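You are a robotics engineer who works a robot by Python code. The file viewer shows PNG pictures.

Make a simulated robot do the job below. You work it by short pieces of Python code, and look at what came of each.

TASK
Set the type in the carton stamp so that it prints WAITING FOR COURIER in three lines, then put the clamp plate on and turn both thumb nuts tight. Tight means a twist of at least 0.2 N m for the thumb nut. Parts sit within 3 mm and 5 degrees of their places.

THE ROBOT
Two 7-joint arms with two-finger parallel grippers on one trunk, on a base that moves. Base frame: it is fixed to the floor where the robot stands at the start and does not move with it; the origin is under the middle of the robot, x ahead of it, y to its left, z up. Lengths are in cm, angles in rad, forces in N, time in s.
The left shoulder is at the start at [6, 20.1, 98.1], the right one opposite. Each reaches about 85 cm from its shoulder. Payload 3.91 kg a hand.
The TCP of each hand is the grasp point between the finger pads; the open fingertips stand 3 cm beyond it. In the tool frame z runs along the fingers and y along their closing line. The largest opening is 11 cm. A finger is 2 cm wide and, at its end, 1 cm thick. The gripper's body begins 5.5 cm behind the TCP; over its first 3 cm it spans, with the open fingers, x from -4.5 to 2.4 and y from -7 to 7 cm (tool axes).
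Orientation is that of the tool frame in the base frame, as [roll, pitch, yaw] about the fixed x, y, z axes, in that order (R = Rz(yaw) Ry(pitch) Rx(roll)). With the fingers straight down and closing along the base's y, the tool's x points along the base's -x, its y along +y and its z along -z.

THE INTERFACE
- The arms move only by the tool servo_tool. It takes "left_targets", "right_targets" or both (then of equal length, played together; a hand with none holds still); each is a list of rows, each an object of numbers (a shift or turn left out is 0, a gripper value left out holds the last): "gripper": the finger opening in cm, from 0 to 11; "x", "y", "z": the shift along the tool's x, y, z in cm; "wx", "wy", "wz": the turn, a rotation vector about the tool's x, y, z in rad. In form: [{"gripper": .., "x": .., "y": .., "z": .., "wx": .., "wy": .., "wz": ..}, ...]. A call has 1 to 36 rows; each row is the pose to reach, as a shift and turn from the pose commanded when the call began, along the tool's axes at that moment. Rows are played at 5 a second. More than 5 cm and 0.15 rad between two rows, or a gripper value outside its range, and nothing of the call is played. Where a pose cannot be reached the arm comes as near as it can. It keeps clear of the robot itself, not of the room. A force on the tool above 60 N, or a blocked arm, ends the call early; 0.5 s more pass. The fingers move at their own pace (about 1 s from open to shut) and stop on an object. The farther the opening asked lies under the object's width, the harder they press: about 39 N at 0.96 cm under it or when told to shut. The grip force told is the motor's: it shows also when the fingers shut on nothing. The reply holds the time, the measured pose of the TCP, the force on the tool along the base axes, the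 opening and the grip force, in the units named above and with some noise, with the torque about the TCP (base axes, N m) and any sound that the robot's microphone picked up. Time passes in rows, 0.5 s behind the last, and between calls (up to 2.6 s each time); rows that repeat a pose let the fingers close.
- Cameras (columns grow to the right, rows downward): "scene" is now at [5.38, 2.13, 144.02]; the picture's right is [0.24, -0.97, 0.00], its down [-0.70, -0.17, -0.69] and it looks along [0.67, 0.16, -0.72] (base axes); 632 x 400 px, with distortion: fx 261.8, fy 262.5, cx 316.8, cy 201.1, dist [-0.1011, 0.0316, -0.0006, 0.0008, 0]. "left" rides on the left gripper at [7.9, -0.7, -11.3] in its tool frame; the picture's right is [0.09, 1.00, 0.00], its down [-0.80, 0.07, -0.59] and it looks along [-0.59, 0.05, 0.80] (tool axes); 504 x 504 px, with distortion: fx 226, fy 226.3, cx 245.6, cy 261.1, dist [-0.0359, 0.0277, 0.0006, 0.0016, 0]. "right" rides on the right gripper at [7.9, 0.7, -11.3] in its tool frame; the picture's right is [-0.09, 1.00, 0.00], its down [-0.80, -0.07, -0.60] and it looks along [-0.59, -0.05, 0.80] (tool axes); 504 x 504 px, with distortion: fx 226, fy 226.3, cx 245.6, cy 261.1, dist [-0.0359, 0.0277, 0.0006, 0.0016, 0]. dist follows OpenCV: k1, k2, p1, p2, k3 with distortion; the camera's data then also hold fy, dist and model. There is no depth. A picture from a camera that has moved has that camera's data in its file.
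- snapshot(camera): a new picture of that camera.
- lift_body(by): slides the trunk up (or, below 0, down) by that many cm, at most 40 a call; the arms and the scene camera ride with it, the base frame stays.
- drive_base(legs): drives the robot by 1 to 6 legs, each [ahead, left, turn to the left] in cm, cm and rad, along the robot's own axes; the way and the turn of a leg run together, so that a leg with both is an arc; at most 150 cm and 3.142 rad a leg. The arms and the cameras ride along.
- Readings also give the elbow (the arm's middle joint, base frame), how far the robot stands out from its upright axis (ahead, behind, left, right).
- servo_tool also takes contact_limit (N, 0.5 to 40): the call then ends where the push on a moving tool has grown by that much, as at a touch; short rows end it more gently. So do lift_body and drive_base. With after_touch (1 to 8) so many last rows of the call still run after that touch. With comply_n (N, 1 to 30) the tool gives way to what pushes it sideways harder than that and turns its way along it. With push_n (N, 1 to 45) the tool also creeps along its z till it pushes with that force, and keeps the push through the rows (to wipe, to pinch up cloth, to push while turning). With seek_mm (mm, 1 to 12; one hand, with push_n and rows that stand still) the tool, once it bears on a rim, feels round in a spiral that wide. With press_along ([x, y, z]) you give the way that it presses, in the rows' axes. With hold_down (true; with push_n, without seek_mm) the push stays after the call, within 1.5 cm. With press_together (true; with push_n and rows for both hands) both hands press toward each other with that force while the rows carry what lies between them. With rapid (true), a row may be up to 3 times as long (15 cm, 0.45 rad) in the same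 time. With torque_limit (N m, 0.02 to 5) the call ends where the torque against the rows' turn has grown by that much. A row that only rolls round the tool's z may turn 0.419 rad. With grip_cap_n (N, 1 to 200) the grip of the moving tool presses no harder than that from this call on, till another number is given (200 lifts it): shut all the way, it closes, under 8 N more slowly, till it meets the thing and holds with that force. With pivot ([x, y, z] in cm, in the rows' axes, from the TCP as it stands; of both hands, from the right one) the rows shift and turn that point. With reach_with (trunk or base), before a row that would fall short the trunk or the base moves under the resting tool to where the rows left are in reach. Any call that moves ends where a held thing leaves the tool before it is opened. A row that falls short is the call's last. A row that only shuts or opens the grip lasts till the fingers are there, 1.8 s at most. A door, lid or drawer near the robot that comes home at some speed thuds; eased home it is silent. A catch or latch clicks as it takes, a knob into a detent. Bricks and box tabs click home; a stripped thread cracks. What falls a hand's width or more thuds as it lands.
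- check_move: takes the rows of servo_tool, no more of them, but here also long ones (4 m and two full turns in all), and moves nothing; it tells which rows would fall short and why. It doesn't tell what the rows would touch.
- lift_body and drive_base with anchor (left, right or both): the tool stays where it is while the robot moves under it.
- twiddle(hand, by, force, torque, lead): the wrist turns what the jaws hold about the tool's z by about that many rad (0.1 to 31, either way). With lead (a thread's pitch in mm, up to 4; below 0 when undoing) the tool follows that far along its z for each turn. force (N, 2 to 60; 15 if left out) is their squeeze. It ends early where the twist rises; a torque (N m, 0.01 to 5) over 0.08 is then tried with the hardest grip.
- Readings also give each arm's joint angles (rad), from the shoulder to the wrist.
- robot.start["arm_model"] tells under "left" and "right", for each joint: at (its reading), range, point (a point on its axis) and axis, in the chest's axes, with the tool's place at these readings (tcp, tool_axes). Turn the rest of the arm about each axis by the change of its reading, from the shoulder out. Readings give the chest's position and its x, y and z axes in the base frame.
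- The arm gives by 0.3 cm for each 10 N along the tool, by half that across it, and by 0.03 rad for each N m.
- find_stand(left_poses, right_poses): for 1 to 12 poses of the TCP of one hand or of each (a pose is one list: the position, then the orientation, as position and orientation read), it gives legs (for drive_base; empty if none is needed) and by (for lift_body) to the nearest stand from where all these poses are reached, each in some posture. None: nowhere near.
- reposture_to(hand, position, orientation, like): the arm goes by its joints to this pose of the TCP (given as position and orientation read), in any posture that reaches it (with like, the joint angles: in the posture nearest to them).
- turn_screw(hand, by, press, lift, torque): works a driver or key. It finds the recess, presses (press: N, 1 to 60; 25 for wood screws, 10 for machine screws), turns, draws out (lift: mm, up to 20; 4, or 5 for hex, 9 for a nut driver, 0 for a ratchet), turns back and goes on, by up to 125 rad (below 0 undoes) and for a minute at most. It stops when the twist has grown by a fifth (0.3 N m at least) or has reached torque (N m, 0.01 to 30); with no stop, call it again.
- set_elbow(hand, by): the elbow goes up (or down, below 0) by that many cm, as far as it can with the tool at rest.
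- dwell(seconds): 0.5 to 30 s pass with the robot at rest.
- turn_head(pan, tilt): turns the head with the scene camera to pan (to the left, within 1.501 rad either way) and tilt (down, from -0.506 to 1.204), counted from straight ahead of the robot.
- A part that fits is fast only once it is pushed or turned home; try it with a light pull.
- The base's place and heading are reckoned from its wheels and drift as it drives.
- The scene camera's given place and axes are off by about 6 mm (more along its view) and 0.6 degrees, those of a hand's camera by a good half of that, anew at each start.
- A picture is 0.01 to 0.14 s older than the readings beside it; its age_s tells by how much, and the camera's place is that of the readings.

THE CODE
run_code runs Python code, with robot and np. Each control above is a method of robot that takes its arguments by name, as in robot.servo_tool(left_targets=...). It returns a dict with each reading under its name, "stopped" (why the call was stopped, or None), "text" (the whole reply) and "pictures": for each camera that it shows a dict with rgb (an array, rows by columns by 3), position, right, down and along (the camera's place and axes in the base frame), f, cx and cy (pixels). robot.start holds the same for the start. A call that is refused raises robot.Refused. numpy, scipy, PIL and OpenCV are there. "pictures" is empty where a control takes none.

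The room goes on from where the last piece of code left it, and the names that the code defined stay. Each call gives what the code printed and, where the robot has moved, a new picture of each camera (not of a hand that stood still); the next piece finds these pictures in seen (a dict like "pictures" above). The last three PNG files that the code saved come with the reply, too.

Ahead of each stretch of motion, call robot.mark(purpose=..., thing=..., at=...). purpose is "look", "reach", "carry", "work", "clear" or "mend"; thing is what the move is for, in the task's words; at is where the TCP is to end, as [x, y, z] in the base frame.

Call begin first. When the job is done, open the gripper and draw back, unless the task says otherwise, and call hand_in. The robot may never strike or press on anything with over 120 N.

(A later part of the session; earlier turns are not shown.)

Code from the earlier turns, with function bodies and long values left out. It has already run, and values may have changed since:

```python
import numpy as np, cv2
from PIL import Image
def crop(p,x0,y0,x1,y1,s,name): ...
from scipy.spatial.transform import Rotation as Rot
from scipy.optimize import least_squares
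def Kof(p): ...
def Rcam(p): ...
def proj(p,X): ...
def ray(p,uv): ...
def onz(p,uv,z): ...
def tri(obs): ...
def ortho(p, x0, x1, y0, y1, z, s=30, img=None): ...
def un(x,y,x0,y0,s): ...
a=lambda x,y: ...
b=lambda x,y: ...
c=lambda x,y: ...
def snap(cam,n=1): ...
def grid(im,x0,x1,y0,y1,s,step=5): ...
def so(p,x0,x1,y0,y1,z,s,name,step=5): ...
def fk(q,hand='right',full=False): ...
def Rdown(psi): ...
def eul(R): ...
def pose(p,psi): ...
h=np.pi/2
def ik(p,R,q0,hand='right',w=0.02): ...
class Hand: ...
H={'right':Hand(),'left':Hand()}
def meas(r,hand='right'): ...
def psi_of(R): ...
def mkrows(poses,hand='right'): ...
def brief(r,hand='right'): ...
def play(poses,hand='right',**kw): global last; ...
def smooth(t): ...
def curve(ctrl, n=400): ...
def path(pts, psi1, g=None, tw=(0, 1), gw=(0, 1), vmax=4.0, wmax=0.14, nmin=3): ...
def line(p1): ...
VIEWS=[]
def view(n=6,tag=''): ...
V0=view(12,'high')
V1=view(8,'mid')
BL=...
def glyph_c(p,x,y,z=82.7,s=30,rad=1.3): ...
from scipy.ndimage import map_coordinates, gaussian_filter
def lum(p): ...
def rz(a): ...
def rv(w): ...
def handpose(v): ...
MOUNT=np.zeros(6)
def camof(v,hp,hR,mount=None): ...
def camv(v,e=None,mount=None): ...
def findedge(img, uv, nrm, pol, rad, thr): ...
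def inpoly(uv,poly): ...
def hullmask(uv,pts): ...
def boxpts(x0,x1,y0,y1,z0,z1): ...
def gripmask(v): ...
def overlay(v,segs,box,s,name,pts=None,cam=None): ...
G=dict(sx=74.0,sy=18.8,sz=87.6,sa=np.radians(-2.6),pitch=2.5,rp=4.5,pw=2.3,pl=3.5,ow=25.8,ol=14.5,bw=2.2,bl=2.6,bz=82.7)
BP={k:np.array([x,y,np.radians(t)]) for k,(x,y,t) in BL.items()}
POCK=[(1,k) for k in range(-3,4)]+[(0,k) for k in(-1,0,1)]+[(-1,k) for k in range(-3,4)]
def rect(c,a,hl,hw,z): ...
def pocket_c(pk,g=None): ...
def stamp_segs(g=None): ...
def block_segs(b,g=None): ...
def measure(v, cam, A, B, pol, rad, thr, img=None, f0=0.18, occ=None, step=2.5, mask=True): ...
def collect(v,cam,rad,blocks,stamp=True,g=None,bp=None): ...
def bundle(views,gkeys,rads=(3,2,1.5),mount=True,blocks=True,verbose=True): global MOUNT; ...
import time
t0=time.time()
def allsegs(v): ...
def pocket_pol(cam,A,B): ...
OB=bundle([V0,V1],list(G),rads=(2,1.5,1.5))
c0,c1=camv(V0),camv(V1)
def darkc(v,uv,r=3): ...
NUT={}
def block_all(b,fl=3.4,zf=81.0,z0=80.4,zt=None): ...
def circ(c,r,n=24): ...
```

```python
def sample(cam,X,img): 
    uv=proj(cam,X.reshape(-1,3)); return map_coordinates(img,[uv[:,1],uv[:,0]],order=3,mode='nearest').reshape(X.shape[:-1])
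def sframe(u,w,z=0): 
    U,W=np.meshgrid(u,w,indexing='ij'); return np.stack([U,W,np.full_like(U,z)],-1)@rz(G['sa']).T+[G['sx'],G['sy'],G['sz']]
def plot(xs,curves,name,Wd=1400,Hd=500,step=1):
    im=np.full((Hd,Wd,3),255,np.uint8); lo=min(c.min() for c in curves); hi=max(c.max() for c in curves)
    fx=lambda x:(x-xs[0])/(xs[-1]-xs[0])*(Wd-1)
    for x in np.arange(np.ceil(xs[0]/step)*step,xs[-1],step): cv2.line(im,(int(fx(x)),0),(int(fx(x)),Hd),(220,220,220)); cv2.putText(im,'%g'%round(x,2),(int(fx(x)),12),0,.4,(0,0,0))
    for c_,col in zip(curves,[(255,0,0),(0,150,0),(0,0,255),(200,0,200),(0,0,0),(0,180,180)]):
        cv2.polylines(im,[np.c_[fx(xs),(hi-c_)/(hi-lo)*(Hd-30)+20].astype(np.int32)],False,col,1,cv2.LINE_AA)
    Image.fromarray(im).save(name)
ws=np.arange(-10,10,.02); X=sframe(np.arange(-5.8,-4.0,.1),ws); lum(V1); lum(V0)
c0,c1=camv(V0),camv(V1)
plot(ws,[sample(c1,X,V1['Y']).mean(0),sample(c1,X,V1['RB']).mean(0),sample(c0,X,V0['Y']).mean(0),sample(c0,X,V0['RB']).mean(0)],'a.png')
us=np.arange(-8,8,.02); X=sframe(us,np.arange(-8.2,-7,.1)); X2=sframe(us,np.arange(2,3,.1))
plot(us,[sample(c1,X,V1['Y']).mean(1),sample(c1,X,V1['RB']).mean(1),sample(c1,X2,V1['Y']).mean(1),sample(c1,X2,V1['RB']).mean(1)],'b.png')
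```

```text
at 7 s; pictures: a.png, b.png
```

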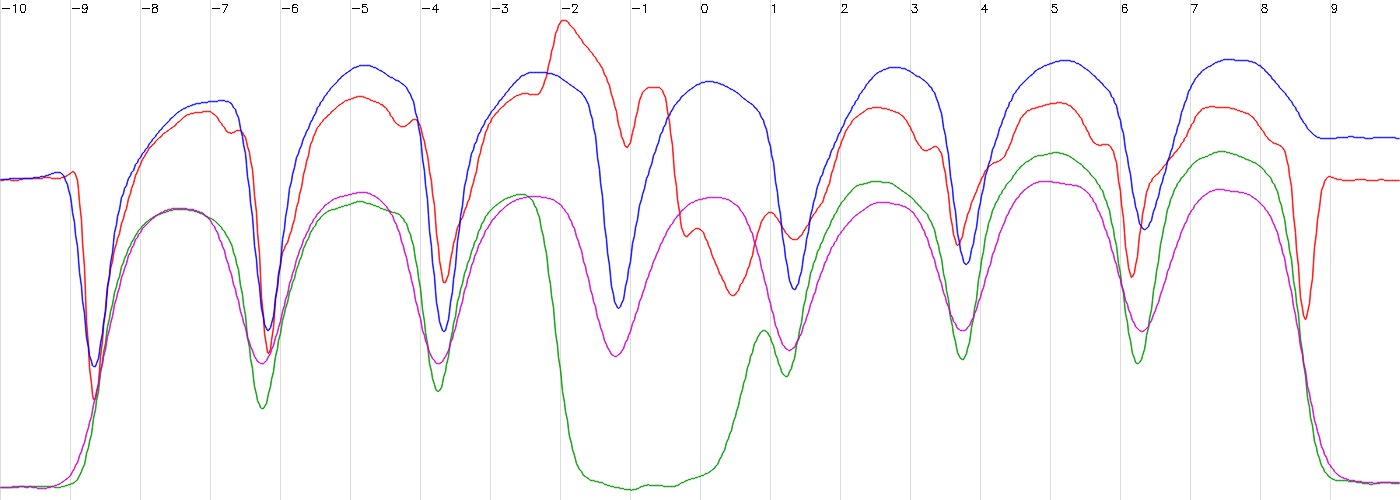

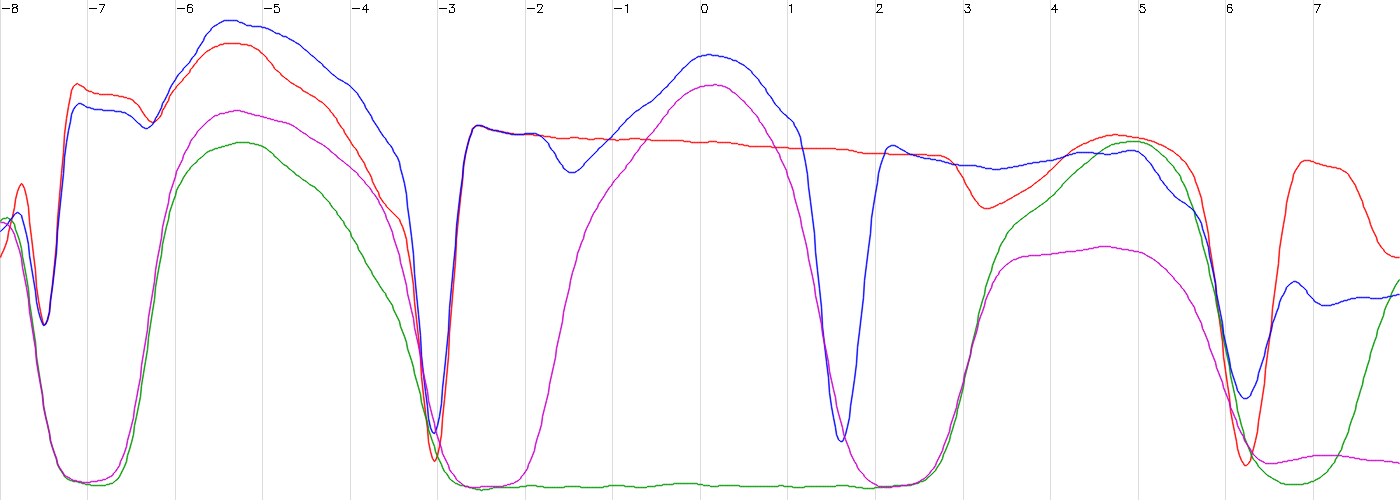

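```python
G.update(pitch=2.5,pw=2.45)
def collect(v,cam,rad,blocks,stamp=True,g=None,bp=None):
    obs=[]; bp=bp or BP
    for k in blocks:
        for i,(A,B) in enumerate(block_segs(bp[k],g)):
            o=measure(v,cam,A,B,1,rad,14,occ=v.get('occ'))
            if o: obs.append((k,i)+o)
    if stamp:
        for i,(A,B) in enumerate(stamp_segs(g)):
            if i<4:
                d=(B-A); vis=(cam['position']-A)@np.cross([0,0,1.],d/np.linalg.norm(d))<-2
                o=measure(v,cam,A,B,1 if vis else -1,rad,4,f0=.04,occ=v.get('occ'))
            else:
                pk=POCK[(i-4)//4]; e=(i-4)%4
                if pk in v.get('filled',[]): continue
                if e==1 and (pk[0],pk[1]+1) in POCK: continue
                if e==3 and (pk[0],pk[1]-1) in POCK: continue
                pol=pocket_pol(cam,A,B); o=measure(v,cam,A,B,pol,rad,4,occ=v.get('occ')) if pol else None
            if o: obs.append(('S',i)+o)
    return obs
def polydist(P,Q):
    def d1(P,Q): return -max(cv2.pointPolygonTest(Q.astype(np.float32),(float(x),float(y)),True) for x,y in P)
    return min(d1(P,Q),d1(Q,P))
def rpoly(c,a,hl,hw): return np.array([s[0][:2] for s in rect(c,a,hl,hw,0)])
for k in BP:
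    if k in 'HDLP': continue
    out=[]
    for side in (0,1):
        a_=BP[k][2]+side*h; half=(1.3,1.1)[side]; o=[]
        for s_ in(-1,1):
            F=rpoly(BP[k][:2]+s_*(half+.55)*np.array([np.cos(a_),np.sin(a_)]),a_,.55,1.0)
            ds=sorted([(round(polydist(F,rpoly(BP[j],BP[j][2],1.3,1.1)),2),j) for j in BP if j!=k]+[(round(-cv2.pointPolygonTest(F.astype(np.float32),tuple(map(float,NUT[n][:2])),True)-1.35,2),n) for n in NUT])
            o+= [d for d in ds if d[0]<.7]
        out.append(o)
    print(k,'end',out[0],'side',out[1])
robot.mark(purpose='reach',thing='type W',at=[58.8,25.7,84.5])
b=BP['W']; ps=path(curve([H['right'].p,[b[0],b[1],96],[b[0],b[1],88.5]]),b[2]+h,g=3.5,tw=(0,.85),gw=(0,.7))
r=play(ps); V2=view(8,'hovW'); V2['blocks']=list(BP)
OB=bundle([V0,V1,V2],[k for k in G if k!='pitch'],rads=(3,1.5,1.5))
overlay(V2,allsegs(V2),(0,0,504,320),3,'a.png',np.concatenate([o[3] for o in OB[2]]))
```

```text
R1 end [] side [(0.16, 'N')]
N end [(0.18, 'R1')] side []
W end [] side []
C end [] side []
I1 end [(0.38, 'H')] side []
R2 end [] side [(-0.23, 'n2')]
I2 end [(0.52, 'I3')] side []
I3 end [(0.68, 'n1')] side [(0.49, 'n1')]
U end [] side []
O1 end [(0.31, 'L')] side []
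O2 end [(0.08, 'L')] side [(-0.09, 'n2'), (0.3, 'T')]
E end [] side []
G end [] side []
R3 end [] side []
A end [(0.66, 'F')] side [(-0.14, 'F')]
F end [] side [(-0.16, 'A'), (0.25, 'T')]
T end [(0.68, 'O2'), (0.49, 'F')] side []
t 10.0 stop None p [58.54 25.65 88.52] dp [-0.28 -0.01  0.02] dw [-0.0034 -0.0023 -0.0008] F [0.6, 0.4, 0.2] T [-0.03, 0.01, 0.02] w 3.52 gf 0.1 q [-0.473, 0.536, 0.04, 1.909, -0.421, 0.916, -0.29] {}
{'sx': 73.548, 'sy': 18.221, 'sz': 87.676, 'sa': -0.045, 'pitch': 2.5, 'rp': 4.595, 'pw': 2.316, 'pl': 3.57, 'ow': 25.9, 'ol': 14.51, 'bw': 2.228, 'bl': 2.617, 'bz': 82.71}
mount [-0.1077 -0.2807  0.0012  0.0003 -0.0006 -0.0005]
high 379 mad 0.154 [ 0.009 -0.013 -0.011 -0.    -0.    -0.001]
mid 504 mad 0.082 [-0.027  0.     0.029 -0.    -0.    -0.   ]
hovW 376 mad 0.071 [ 0.017  0.013 -0.018 -0.     0.001  0.001]
at 10 s; pictures: scene, right, a.png
```

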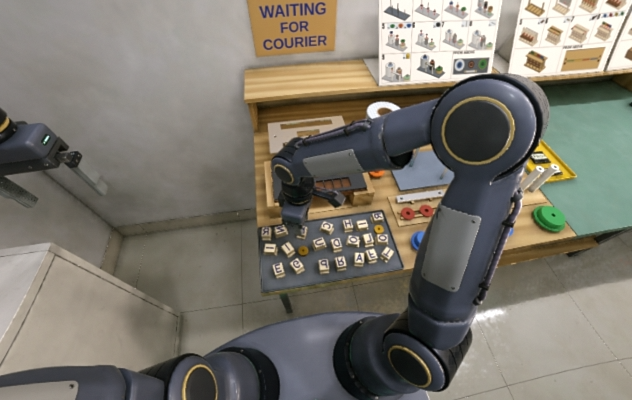

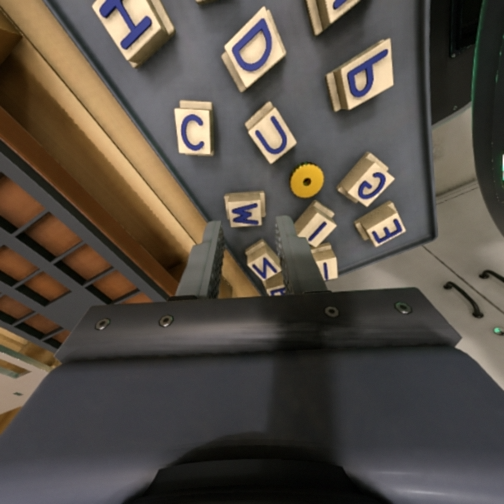

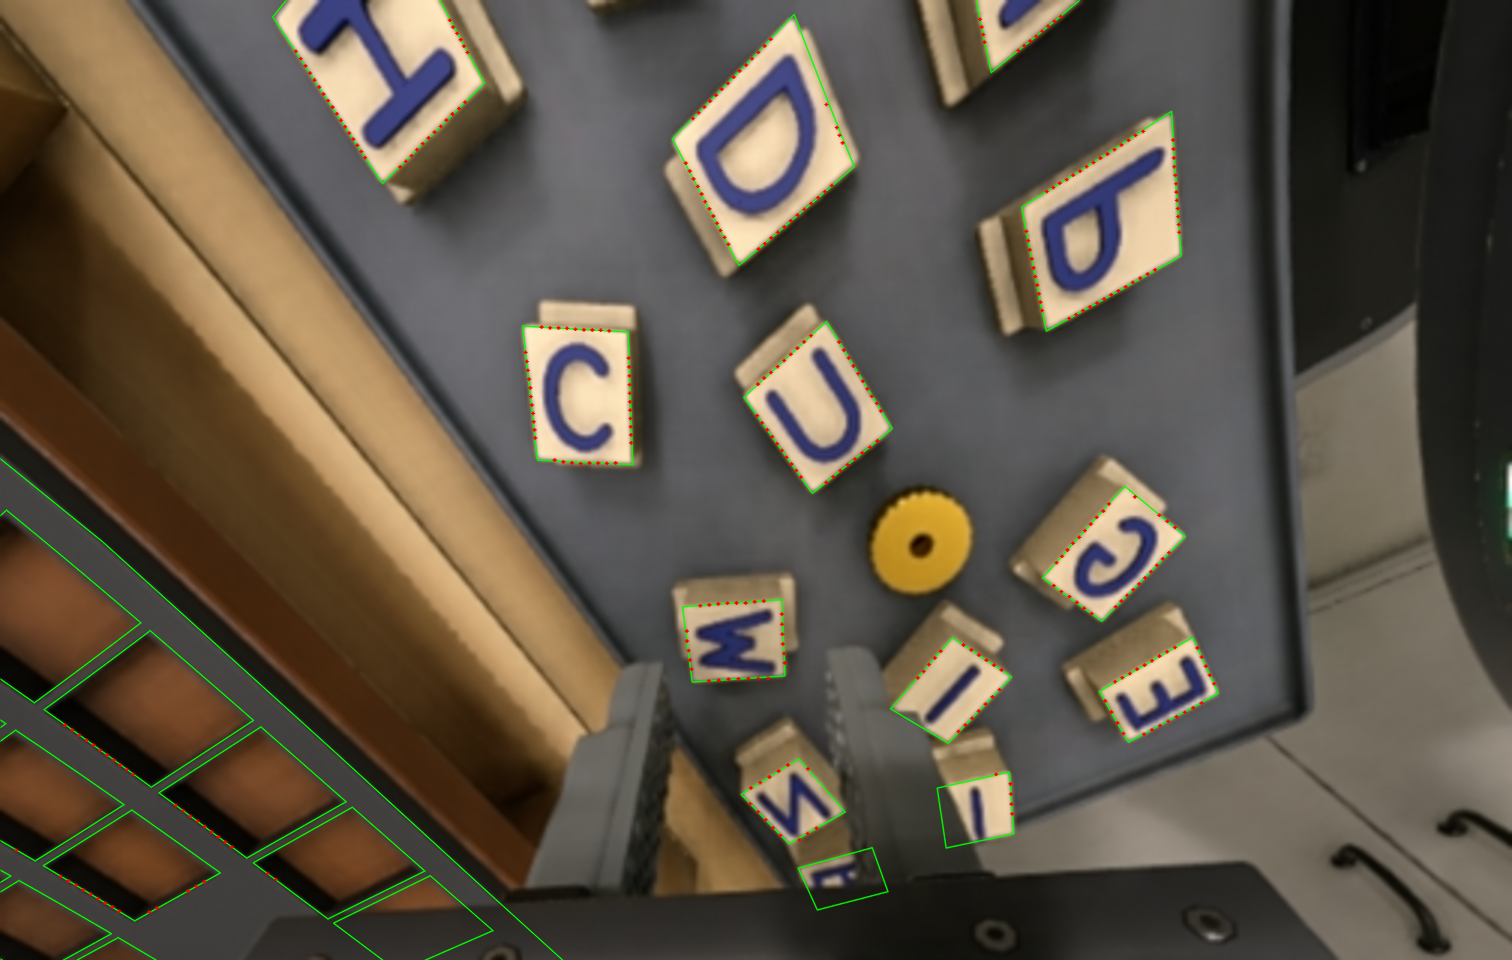

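```python
V2b=view(6,'hovW2'); print(V2['position'],V2b['position'],seen['right']['position'],V2['age_s'],V2b['age_s'])
sh=cv2.phaseCorrelate(lum(V2)[0:200,100:420],lum(V2b)[0:200,100:420]); print(sh); VIEWS.pop()
def measure(v,cam,A,B,pol,rad,thr,img=None,f0=.18,occ=None,step=2.5,mask=True):
    Rc=Rcam(cam); fr=np.linspace(f0,1-f0,200); X=A+fr[:,None]*(B-A); c=(X-cam['position'])@Rc.T
    ok=(c[:,2]>2)&(np.abs(c[:,:2])<1.25*c[:,2:]).all(1)
    if ok.sum()<20: return None
    fr=fr[ok]; uv=proj(cam,X[ok]); s=np.r_[0,np.cumsum(np.linalg.norm(np.diff(uv,axis=0),axis=1))]
    n=int(np.clip(s[-1]/step,2,40)); fr=np.interp(np.linspace(0,s[-1],n),s,fr); X=A+fr[:,None]*(B-A)
    uv=proj(cam,X); d=(B-A)/np.linalg.norm(B-A); t=proj(cam,X+.01*d)-uv; t/=np.linalg.norm(t,axis=1)[:,None]
    nr=np.c_[-t[:,1],t[:,0]]; inn=proj(cam,X+.01*np.cross([0,0,1.],d))-uv
    nr*=np.sign((inn*nr).sum(1)+1e-12)[:,None]
    ok=(uv>4).all(1)&(uv<499).all(1)
    if 'gm' not in v: v['gm']=gripmask(v)
    ii=np.clip(np.round(uv).astype(int),0,503)
    if mask: ok&=v['gm'][ii[:,1],ii[:,0]]==0
    if occ is not None: ok&=occ[ii[:,1],ii[:,0]]==0
    if not ok.any(): return None
    tt,g_,st=findedge(lum(v) if img is None else img,uv,nr,np.full(n,pol),rad,thr); ok&=g_
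    if not ok.any(): return None
    return fr[ok],(uv+tt[:,None]*nr)[ok],nr[ok]
for v in VIEWS: v.pop('gm',None)
OB=bundle([V0,V1,V2],[k for k in G if k!='pitch'],rads=(2,1.5))
def truepose(v):
    hp,hR=handpose(v); e=v.get('e',np.zeros(6)); return hp+e[:3],rv(e[3:])@hR
for v in VIEWS:
    p,R=truepose(v); print(v['tag'],np.round(p-v['cmd'][0],3),np.round(Rot.from_matrix(R@v['cmd'][1].T).as_rotvec(),4))
print(BP['W'],truepose(V2)[0])
cf=camof(V2,np.zeros(3),np.eye(3)); w=3.5/2
segs=[]
for s_ in(-1,1):
    for z in (3,2,1,0): segs+=rect((0,s_*(w+.5)),0,1,.5,z)
overlay(V2,segs,(160,180,340,310),7,'a.png',cam=cf)
```

```text
[54.27 19.04 99.84] [54.27 19.04 99.84] [54.27 19.04 99.84] 0.032 0.032
((-0.0002812369234561629, 0.0026833539833006625), 1.00340522740675)
{'sx': 73.563, 'sy': 18.222, 'sz': 87.699, 'sa': -0.046, 'pitch': 2.5, 'rp': 4.584, 'pw': 2.285, 'pl': 3.487, 'ow': 25.852, 'ol': 14.534, 'bw': 2.226, 'bl': 2.615, 'bz': 82.735}
mount [-1.28e-01 -3.05e-01  8.00e-04 -6.00e-04 -7.00e-04  1.00e-04]
high 394 mad 0.160 [ 0.005 -0.018 -0.012 -0.    -0.001 -0.   ]
mid 520 mad 0.087 [-0.022  0.008  0.022 -0.    -0.    -0.   ]
hovW 404 mad 0.075 [ 0.017  0.01  -0.01  -0.     0.001  0.   ]
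high [ 0.054  0.059 -0.034] [-0.0016 -0.0001 -0.0008]
mid [-0.176 -0.109  0.036] [-0.0034  0.0022 -0.0013]
hovW [-0.251  0.029  0.02 ] [-0.0037 -0.003   0.0004]
[58.92219679 25.52889883 -0.48584109] [58.56710031 25.69138052 88.52003383]
at 10 s; pictures: a.png
```

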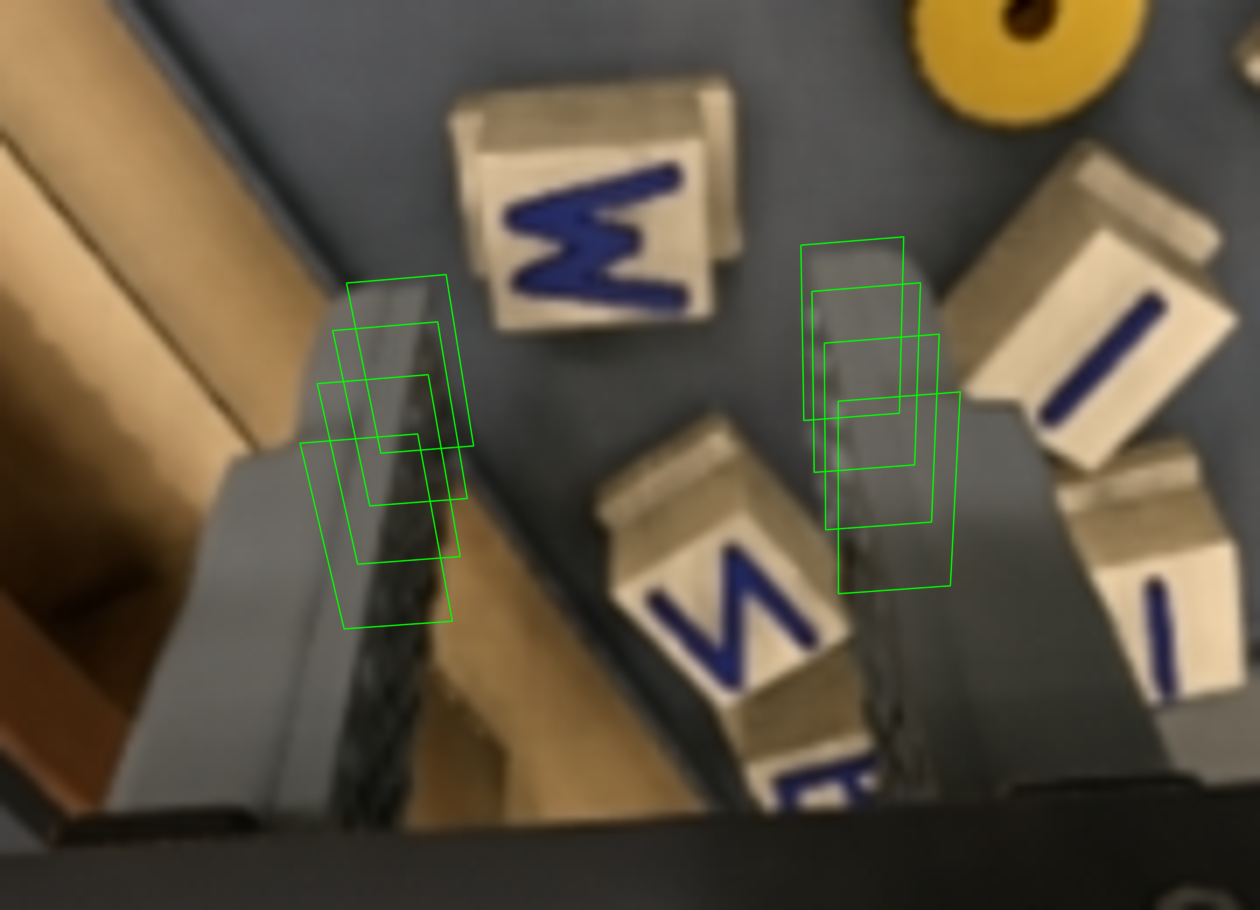

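```python
MCON=[(np.array([1.,0,3]),0,160+613/7-.5,.25)]   # tool point, picture axis, pixel, sigma
def bundle(views,gkeys,rads=(3,2,1.5),mount=True,blocks=True,verbose=True,esig=(.06,.0012)):
    global MOUNT
    for rad in rads:
        OB=[collect(v,camv(v),rad,v['blocks'],v.get('stamp',True)) for v in views]
        bk=sorted({o[0] for ob in OB for o in ob}-{'S'}) if blocks is True else (blocks or [])
        x0=np.r_[[G[k] for k in gkeys],np.array([BP[k] for k in bk]).ravel(),MOUNT if mount else [],np.array([v.get('e',np.zeros(6)) for v in views]).ravel()]
        ng=len(gkeys); nb=3*len(bk); nm=6*mount
        pre=[(np.concatenate([o[2] for o in ob]),np.concatenate([o[3] for o in ob]),np.concatenate([o[4] for o in ob]),np.concatenate([[j]*len(o[2]) for j,o in enumerate(ob)])) for ob in OB]
        def unpack(x):
            g=dict(G); g.update(zip(gkeys,x[:ng])); bp=dict(BP); bp.update(zip(bk,x[ng:ng+nb].reshape(-1,3)))
            return g,bp,(x[ng+nb:ng+nb+6] if mount else MOUNT),x[ng+nb+nm:].reshape(-1,6)
        HP=[handpose(v) for v in views]
        def f(x,split=False):
            g,bp,m,es=unpack(x); sg={'S':stamp_segs(g)}; out=[]
            for v,ob,(fr,uv,nr,ix),e,(hp,hR) in zip(views,OB,pre,es,HP):
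                for o in ob:
                    if o[0] not in sg: sg[o[0]]=block_segs(bp[o[0]],g)
                AB=np.array([sg[o[0]][o[1]] for o in ob])[ix]; X=AB[:,0]+fr[:,None]*(AB[:,1]-AB[:,0])
                d=((proj(camof(v,hp+e[:3],rv(e[3:])@hR,m),X)-uv)*nr).sum(1)
                out.append(d if split else np.sign(d)*np.sqrt(np.log1p((d/.35)**2))*.8)
            if split: return out
            cf=camof(views[0],np.zeros(3),np.eye(3),m)
            pri=[(es/([esig[0]]*3+[esig[1]]*3)).ravel(),m/[.3,.3,.3,.006,.006,.006],(x[ng:ng+nb]-x0[ng:ng+nb])/2,[(proj(cf,P)[0][a_]-u)/s_ for P,a_,u,s_ in MCON]]
            return np.concatenate(out+pri)
        res=least_squares(f,x0,x_scale='jac',max_nfev=12)
        g,bp,m,es=unpack(res.x); G.update(g); BP.update(bp); MOUNT=np.array(m)
        for v,e in zip(views,es): v['e']=e.copy()
    if verbose:
        if gkeys: print({k:round(float(x),3) for k,x in G.items()})
        if mount: print('mount',np.round(MOUNT,4))
        for v,d in zip(views,f(res.x,True)): print(v['tag'],len(d),'mad %.3f'%np.median(np.abs(d)),np.round(v['e'],3))
    return OB
OB=bundle([V0,V1,V2],[k for k in G if k!='pitch'],rads=(1.5,))
p,R=truepose(V2); b=BP['W']; print(b,p,psi_of(R),b[2]+h)
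err=p-H['right'].p
tgt=np.array([b[0],b[1],G['bz']-1.1+3])-err; psi=H['right'].psi+(b[2]+h-psi_of(R))
print(tgt,psi)
ps=path(curve([H['right'].p,[tgt[0],tgt[1],87.3],[tgt[0],tgt[1],86.3],tgt]),psi,tw=(0,.5),vmax=2.0)
r=play(ps+[(ps[-1][0],ps[-1][1],1.7)]); V3=view(6,'gripW'); V3['blocks']=[k for k in BP if k!='W']
OB=bundle([V3],[],rads=(3,1.5),mount=False,blocks=False)
p,R=truepose(V3); print(p,p-H['right'].p)
overlay(V3,block_all(BP['W'],zf=81.15,z0=80.75),(180,170,320,300),8,'a.png')
```

```text
{'sx': 73.509, 'sy': 18.281, 'sz': 87.694, 'sa': -0.046, 'pitch': 2.5, 'rp': 4.581, 'pw': 2.282, 'pl': 3.489, 'ow': 25.848, 'ol': 14.524, 'bw': 2.227, 'bl': 2.616, 'bz': 82.725}
mount [-1.495e-01 -2.097e-01 -1.500e-03 -4.000e-04  2.000e-04  7.000e-04]
high 394 mad 0.154 [-0.014 -0.026 -0.01  -0.    -0.    -0.   ]
mid 521 mad 0.086 [-0.03  -0.003  0.022 -0.    -0.     0.   ]
hovW 405 mad 0.076 [ 0.045  0.028 -0.012 -0.     0.001  0.   ]
[58.87547045 25.59564394 -0.4865392 ] [58.5949426  25.70912721 88.51848218] 1.0967086532492127 1.084257124323461
[59.09813053 25.5485008  84.60675112] 1.083909822055669
t 11.9 stop None p [58.88 25.37 84.47] dp [-0.22 -0.18 -0.14] dw [-0.0061 -0.0008  0.0027] F [1.0, -0.6, -0.1] T [0.0, 0.02, 0.04] w 2.5 gf 30.4 q [-0.457, 0.623, 0.01, 1.939, -0.459, 0.798, -0.26] {}
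gripW 371 mad 0.142 [-0.089  0.043 -0.068  0.    -0.     0.001]
[58.83000193 25.55744407 84.38006201] [-0.2681286   0.00894327 -0.22668911]
at 12 s; pictures: scene, right, a.png
```

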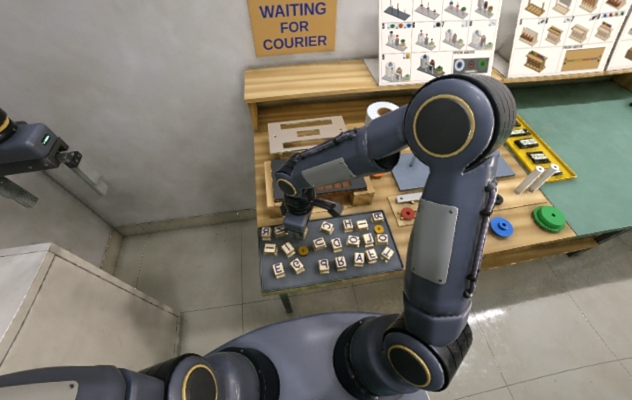

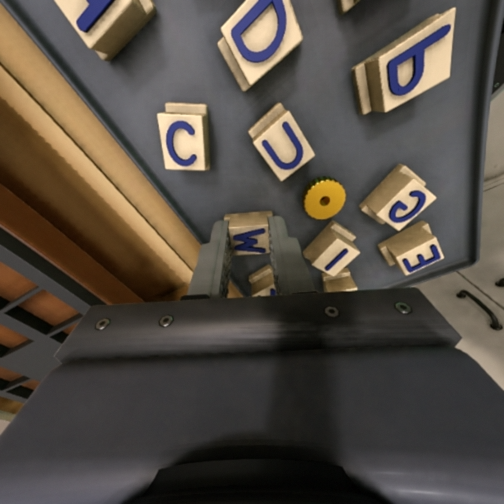

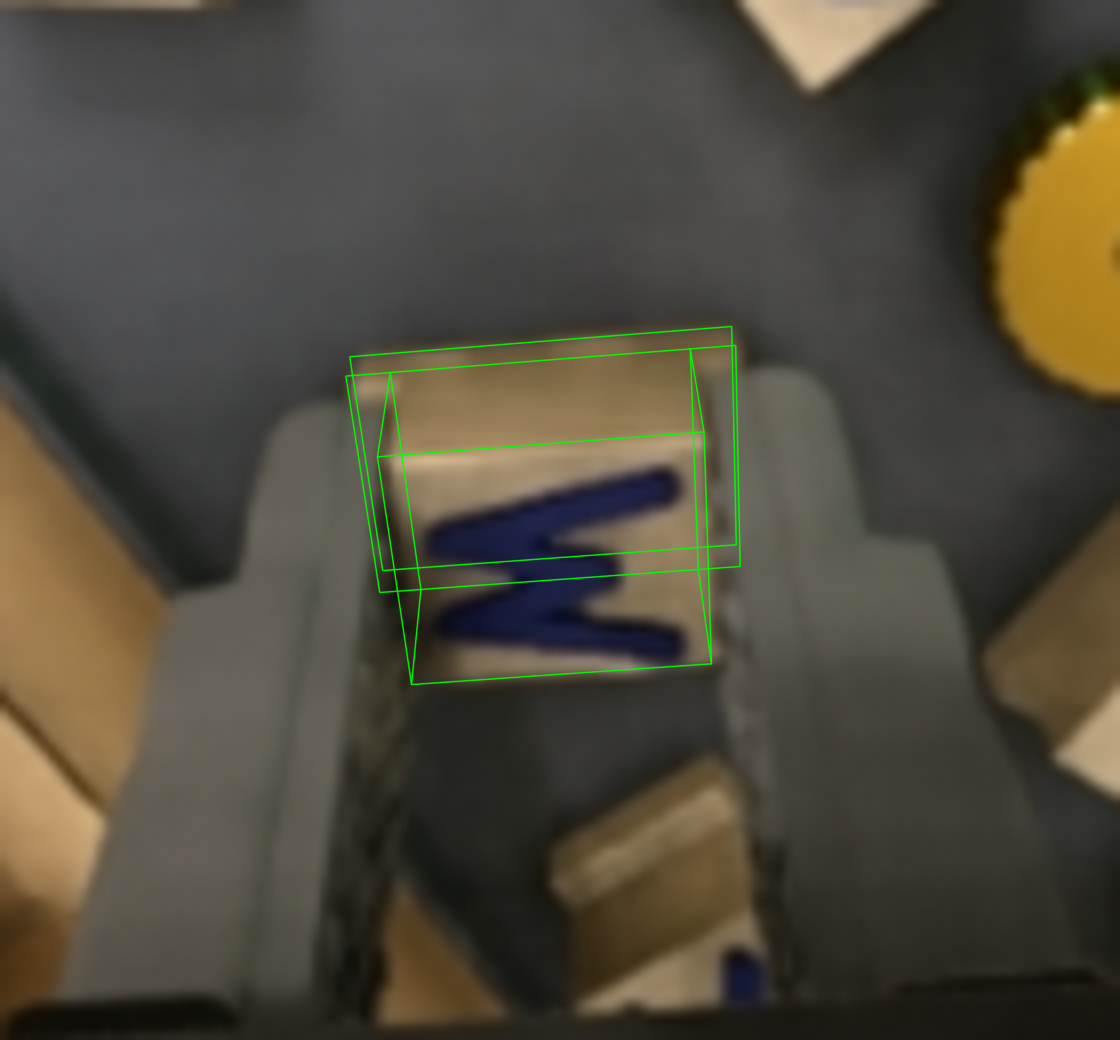

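```python
def via(pts,rad=4.0):
    # polyline with rounded corners
    pts=[np.array(p,float) for p in pts]; out=[pts[0][None]]; rads=np.broadcast_to(rad,(len(pts)-2,))
    for i in range(1,len(pts)-1):
        a_,b_,c_=pts[i-1:i+2]; la=np.linalg.norm(b_-a_); lc=np.linalg.norm(c_-b_)
        ra=min(rads[i-1],la*(.95 if i==1 else .5)); rc=min(rads[i-1]*1.3,lc*(.95 if i==len(pts)-2 else .5))
        s0=b_+(a_-b_)/max(la,1e-9)*ra; s1=b_+(c_-b_)/max(lc,1e-9)*rc
        out+= [np.linspace(out[-1][-1],s0,40),curve([s0,b_,s1],80)]
    out.append(np.linspace(out[-1][-1],pts[-1],40)); return np.concatenate(out)
OB=bundle([V0,V1,V2,V3],[k for k in G if k!='pitch'],rads=(1.5,))
p,R=truepose(V3); HELD=R.T@(np.r_[BP['W'][:2],G['bz']]-p); print('block top in tool',HELD, p-V3['cmd'][0])
pk=(1,-3); c=pocket_c(pk); psi=G['sa']+h
end=c+[0,0,.6+2.0+HELD[2]]+[.2,0,0]
robot.mark(purpose='carry',thing='type W',at=[float(c[0]),float(c[1]),float(c[2]+1.6+HELD[2])])
p0=H['right'].p
pts=via([p0,[p0[0],p0[1],95.5],[end[0],end[1],95.0],end],[4.5,3])
ps=path(pts,psi,tw=(.12,.85)); print(len(ps),robot.check_move(right_targets=mkrows(ps))['text'])
r=play(ps); V4=view(8,'hovP_W'); V4['blocks']=[]
overlay(V4,stamp_segs(),(0,0,504,320),3,'a.png')
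```

```text
{'sx': 73.528, 'sy': 18.284, 'sz': 87.758, 'sa': -0.047, 'pitch': 2.5, 'rp': 4.579, 'pw': 2.257, 'pl': 3.482, 'ow': 25.808, 'ol': 14.512, 'bw': 2.218, 'bl': 2.612, 'bz': 82.761}
mount [-0.1733 -0.2037 -0.0018  0.     -0.0004  0.0009]
high 394 mad 0.173 [-0.012 -0.02  -0.018 -0.    -0.001 -0.001]
mid 521 mad 0.099 [-0.019 -0.007  0.034 -0.    -0.    -0.   ]
hovW 404 mad 0.071 [ 0.082  0.007  0.017 -0.     0.001 -0.   ]
gripW 371 mad 0.099 [-0.052  0.02  -0.033  0.    -0.     0.001]
block top in tool [-0.09359159 -0.01762873  1.65355582] [-0.23101576 -0.01416411 -0.1917    ]
12 every row is in reach
t 14.8 stop None p [77.78 10.45 91.95] dp [-0.17 -0.13 -0.06] dw [ 0.002  -0.0007 -0.0057] F [-0.2, -0.7, 0.4] T [0.02, 0.0, -0.03] w 2.5 gf 30.9 q [-0.047, 0.744, 0.08, 1.196, -0.421, 1.269, -1.271] {}
at 15 s; pictures: scene, right, a.png
```

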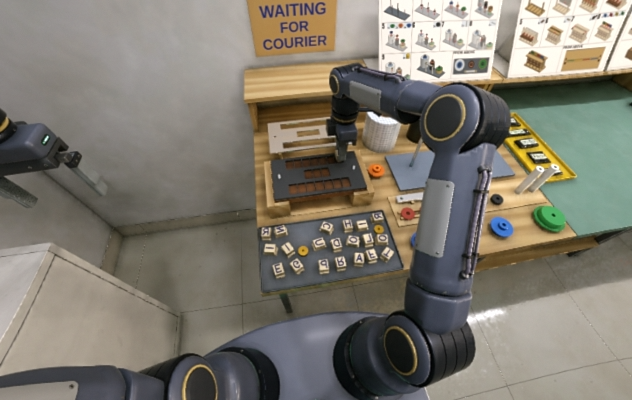

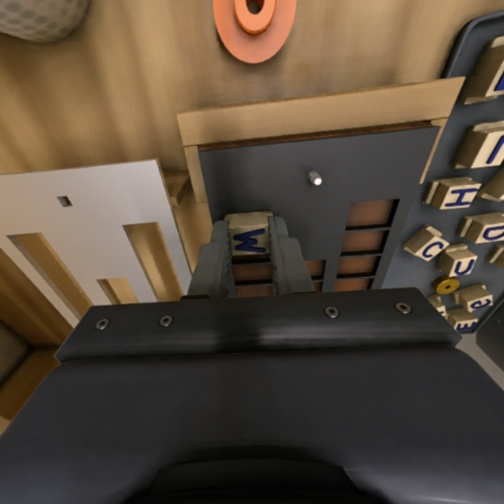

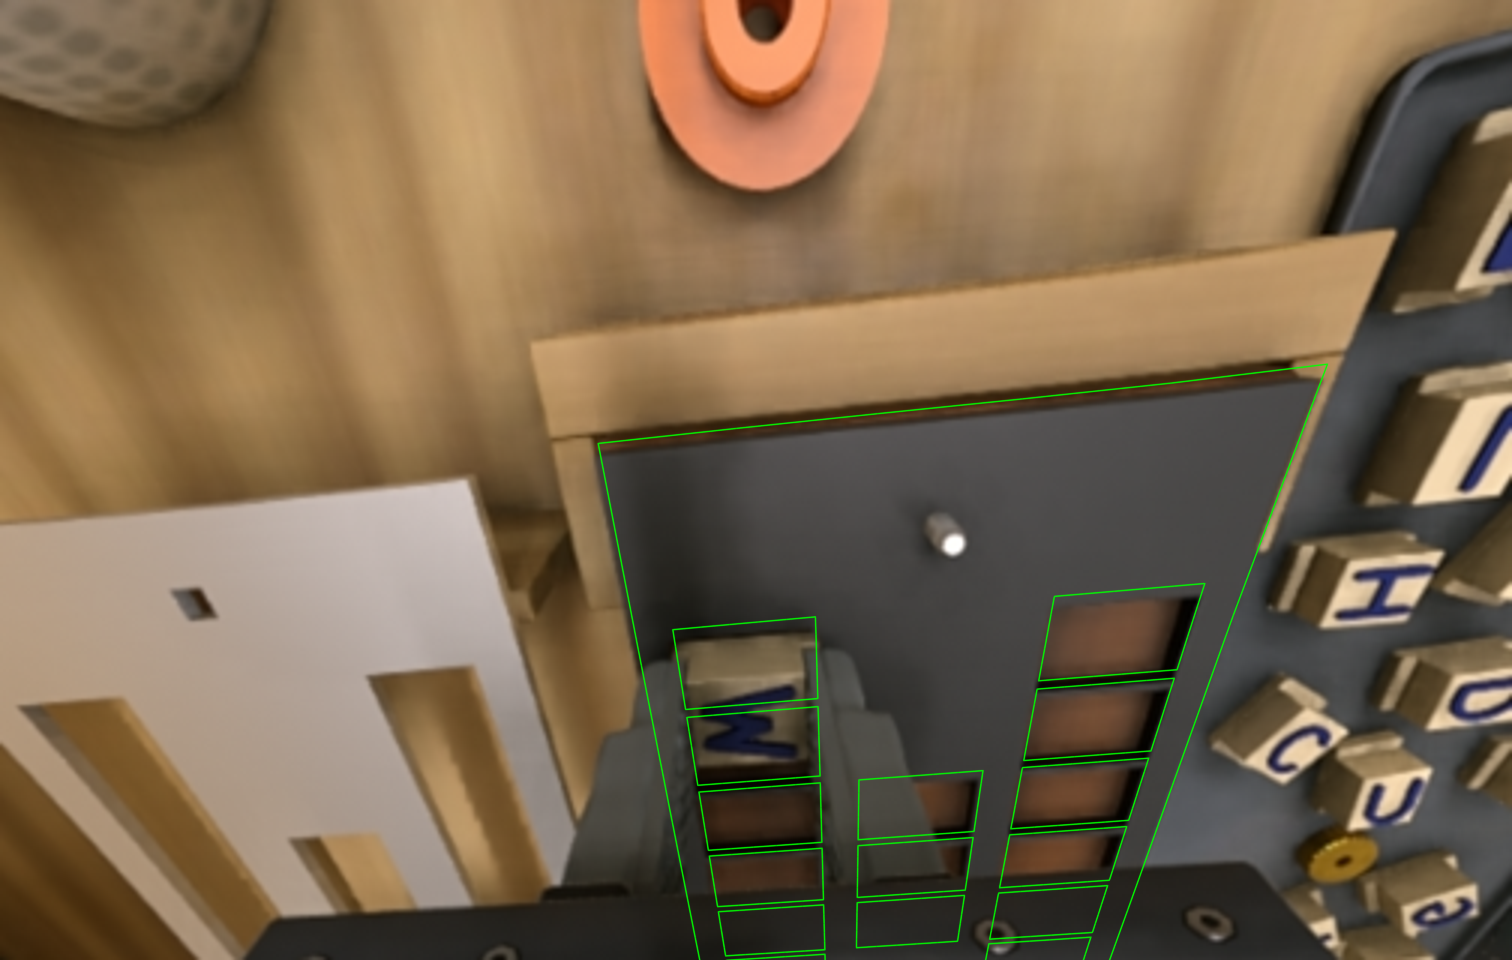

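```python
V4=VIEWS[-1]; V4['rgb']=snap('right',16)['rgb']; V4.pop('Y',None)
def bright(v,box,s,name,gam=.6):
    im=Image.fromarray(v['rgb']).crop(box); im=im.resize((im.width*s,im.height*s),Image.BICUBIC)
    Image.fromarray((255*(np.array(im)/255.)**gam).astype(np.uint8)).save(name)
bright(V4,(300,110,450,300),7,'a.png'); bright(V4,(180,130,330,305),7,'b.png')
```

```text
at 15 s; pictures: a.png, b.png
```

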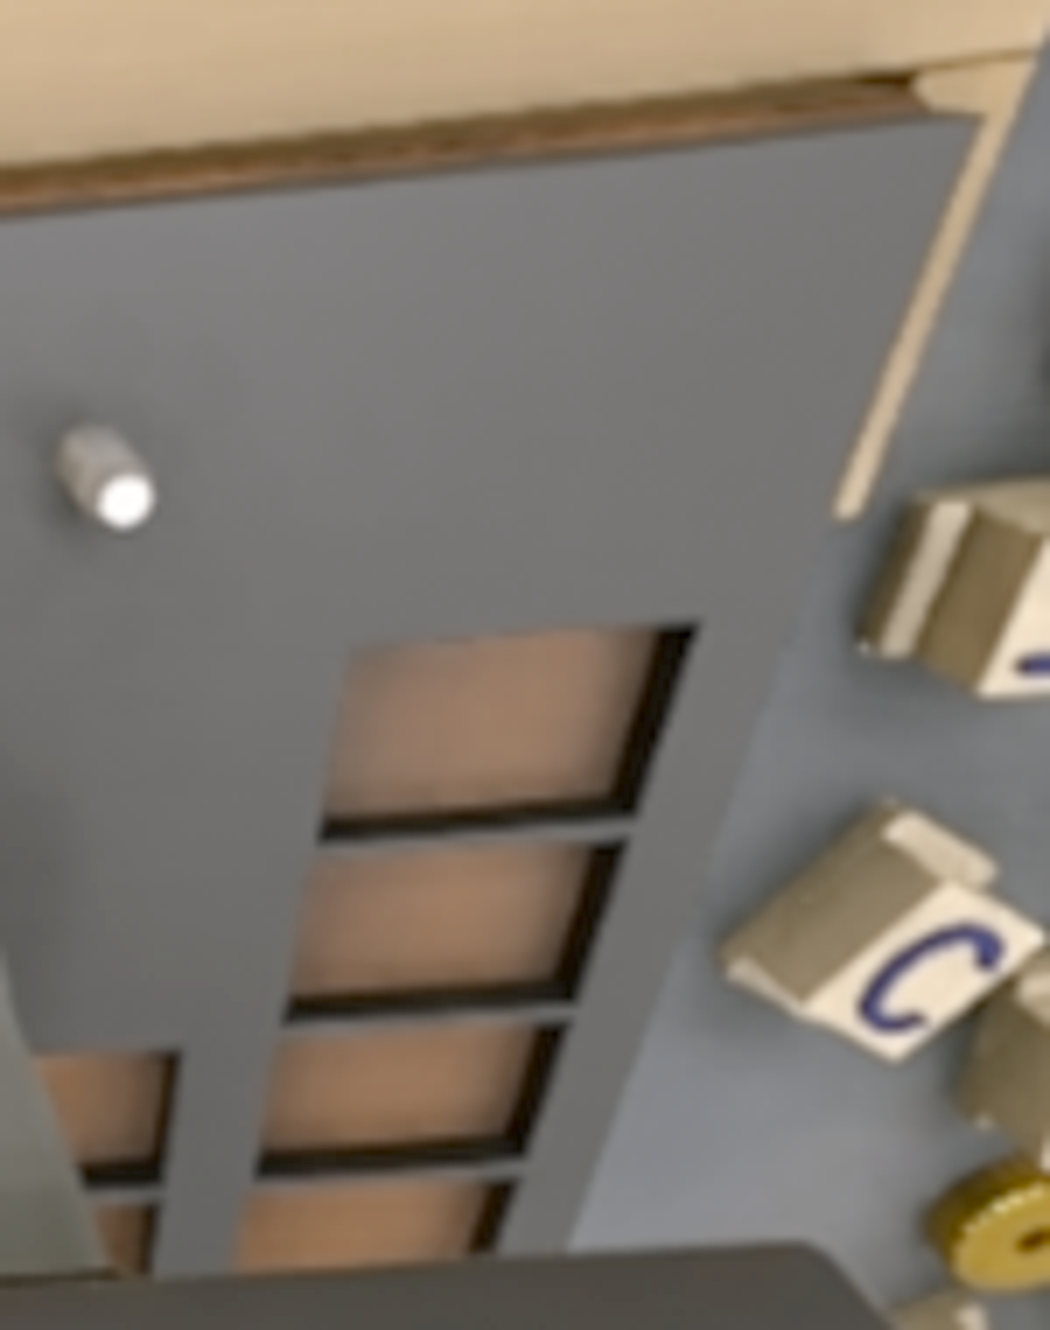

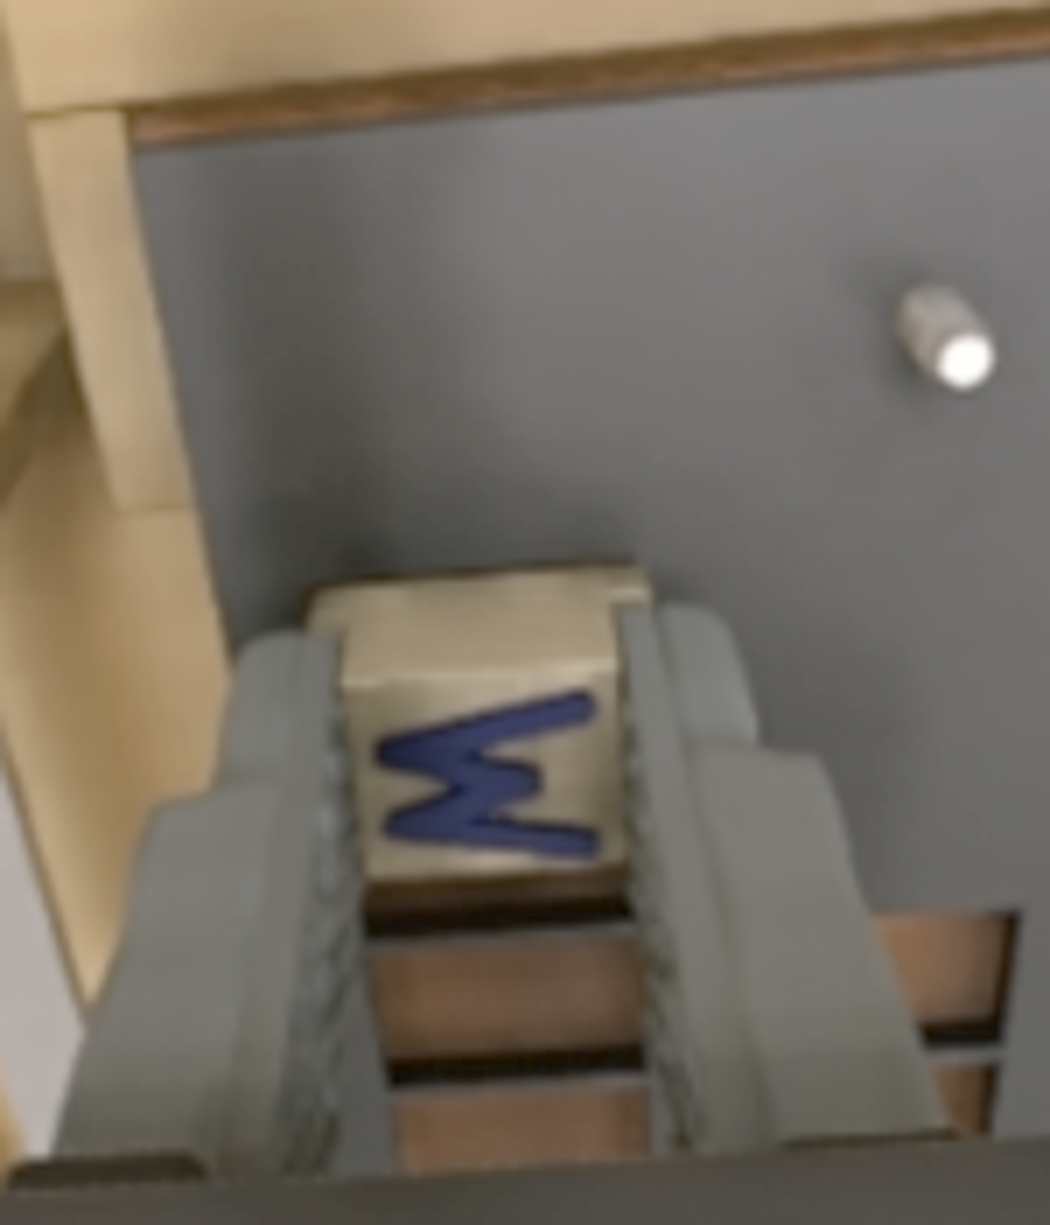

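```python
G.update(ow=25.4,t=0.45,px=90.6,py=17.6,pz=87.7,pa=np.radians(-2.6),qw=25.6,ql=14.5,s7=17.4,s3=7.4,sl=2.8,swo=0.0)
def plate_segs(g=None):
    g=g or G; c=np.array([g['px'],g['py'],0]); out=rect(c,g['pa'],g['ql']/2,g['qw']/2,g['pz'])
    for r_,ln in((1,g['s7']),(0,g['s3']),(-1,g['s7'])): out+=rect(c+rz(g['pa'])@[r_*g['rp'],0,0],g['pa'],g['sl']/2,ln/2,g['pz'])
    return out
def stamp_segs(g=None):
    g=g or G; top=rect((g['sx'],g['sy']),g['sa'],g['ol']/2,g['ow']/2,g['sz'])
    base=np.array(rect((0,0),g['sa'],g['pl']/2,g['pw']/2,0)); cs=np.array([[pk[0]*g['rp'],pk[1]*g['pitch'],0] for pk in POCK])@rz(g['sa']).T+[g['sx'],g['sy'],g['sz']]
    top=np.concatenate([np.array(top),(base[None]+cs[:,None,None]).reshape(-1,2,3)])
    return np.concatenate([top,top-[0,0,g['t']]])
NS=4+4*17
overlay(V4,list(stamp_segs()[:NS])+plate_segs(),(0,80,504,320),3,'a.png')
overlay(V0,list(stamp_segs()[:NS])+plate_segs(),(100,180,300,310),6,'b.png')
```

```text
at 15 s; pictures: a.png, b.png
```

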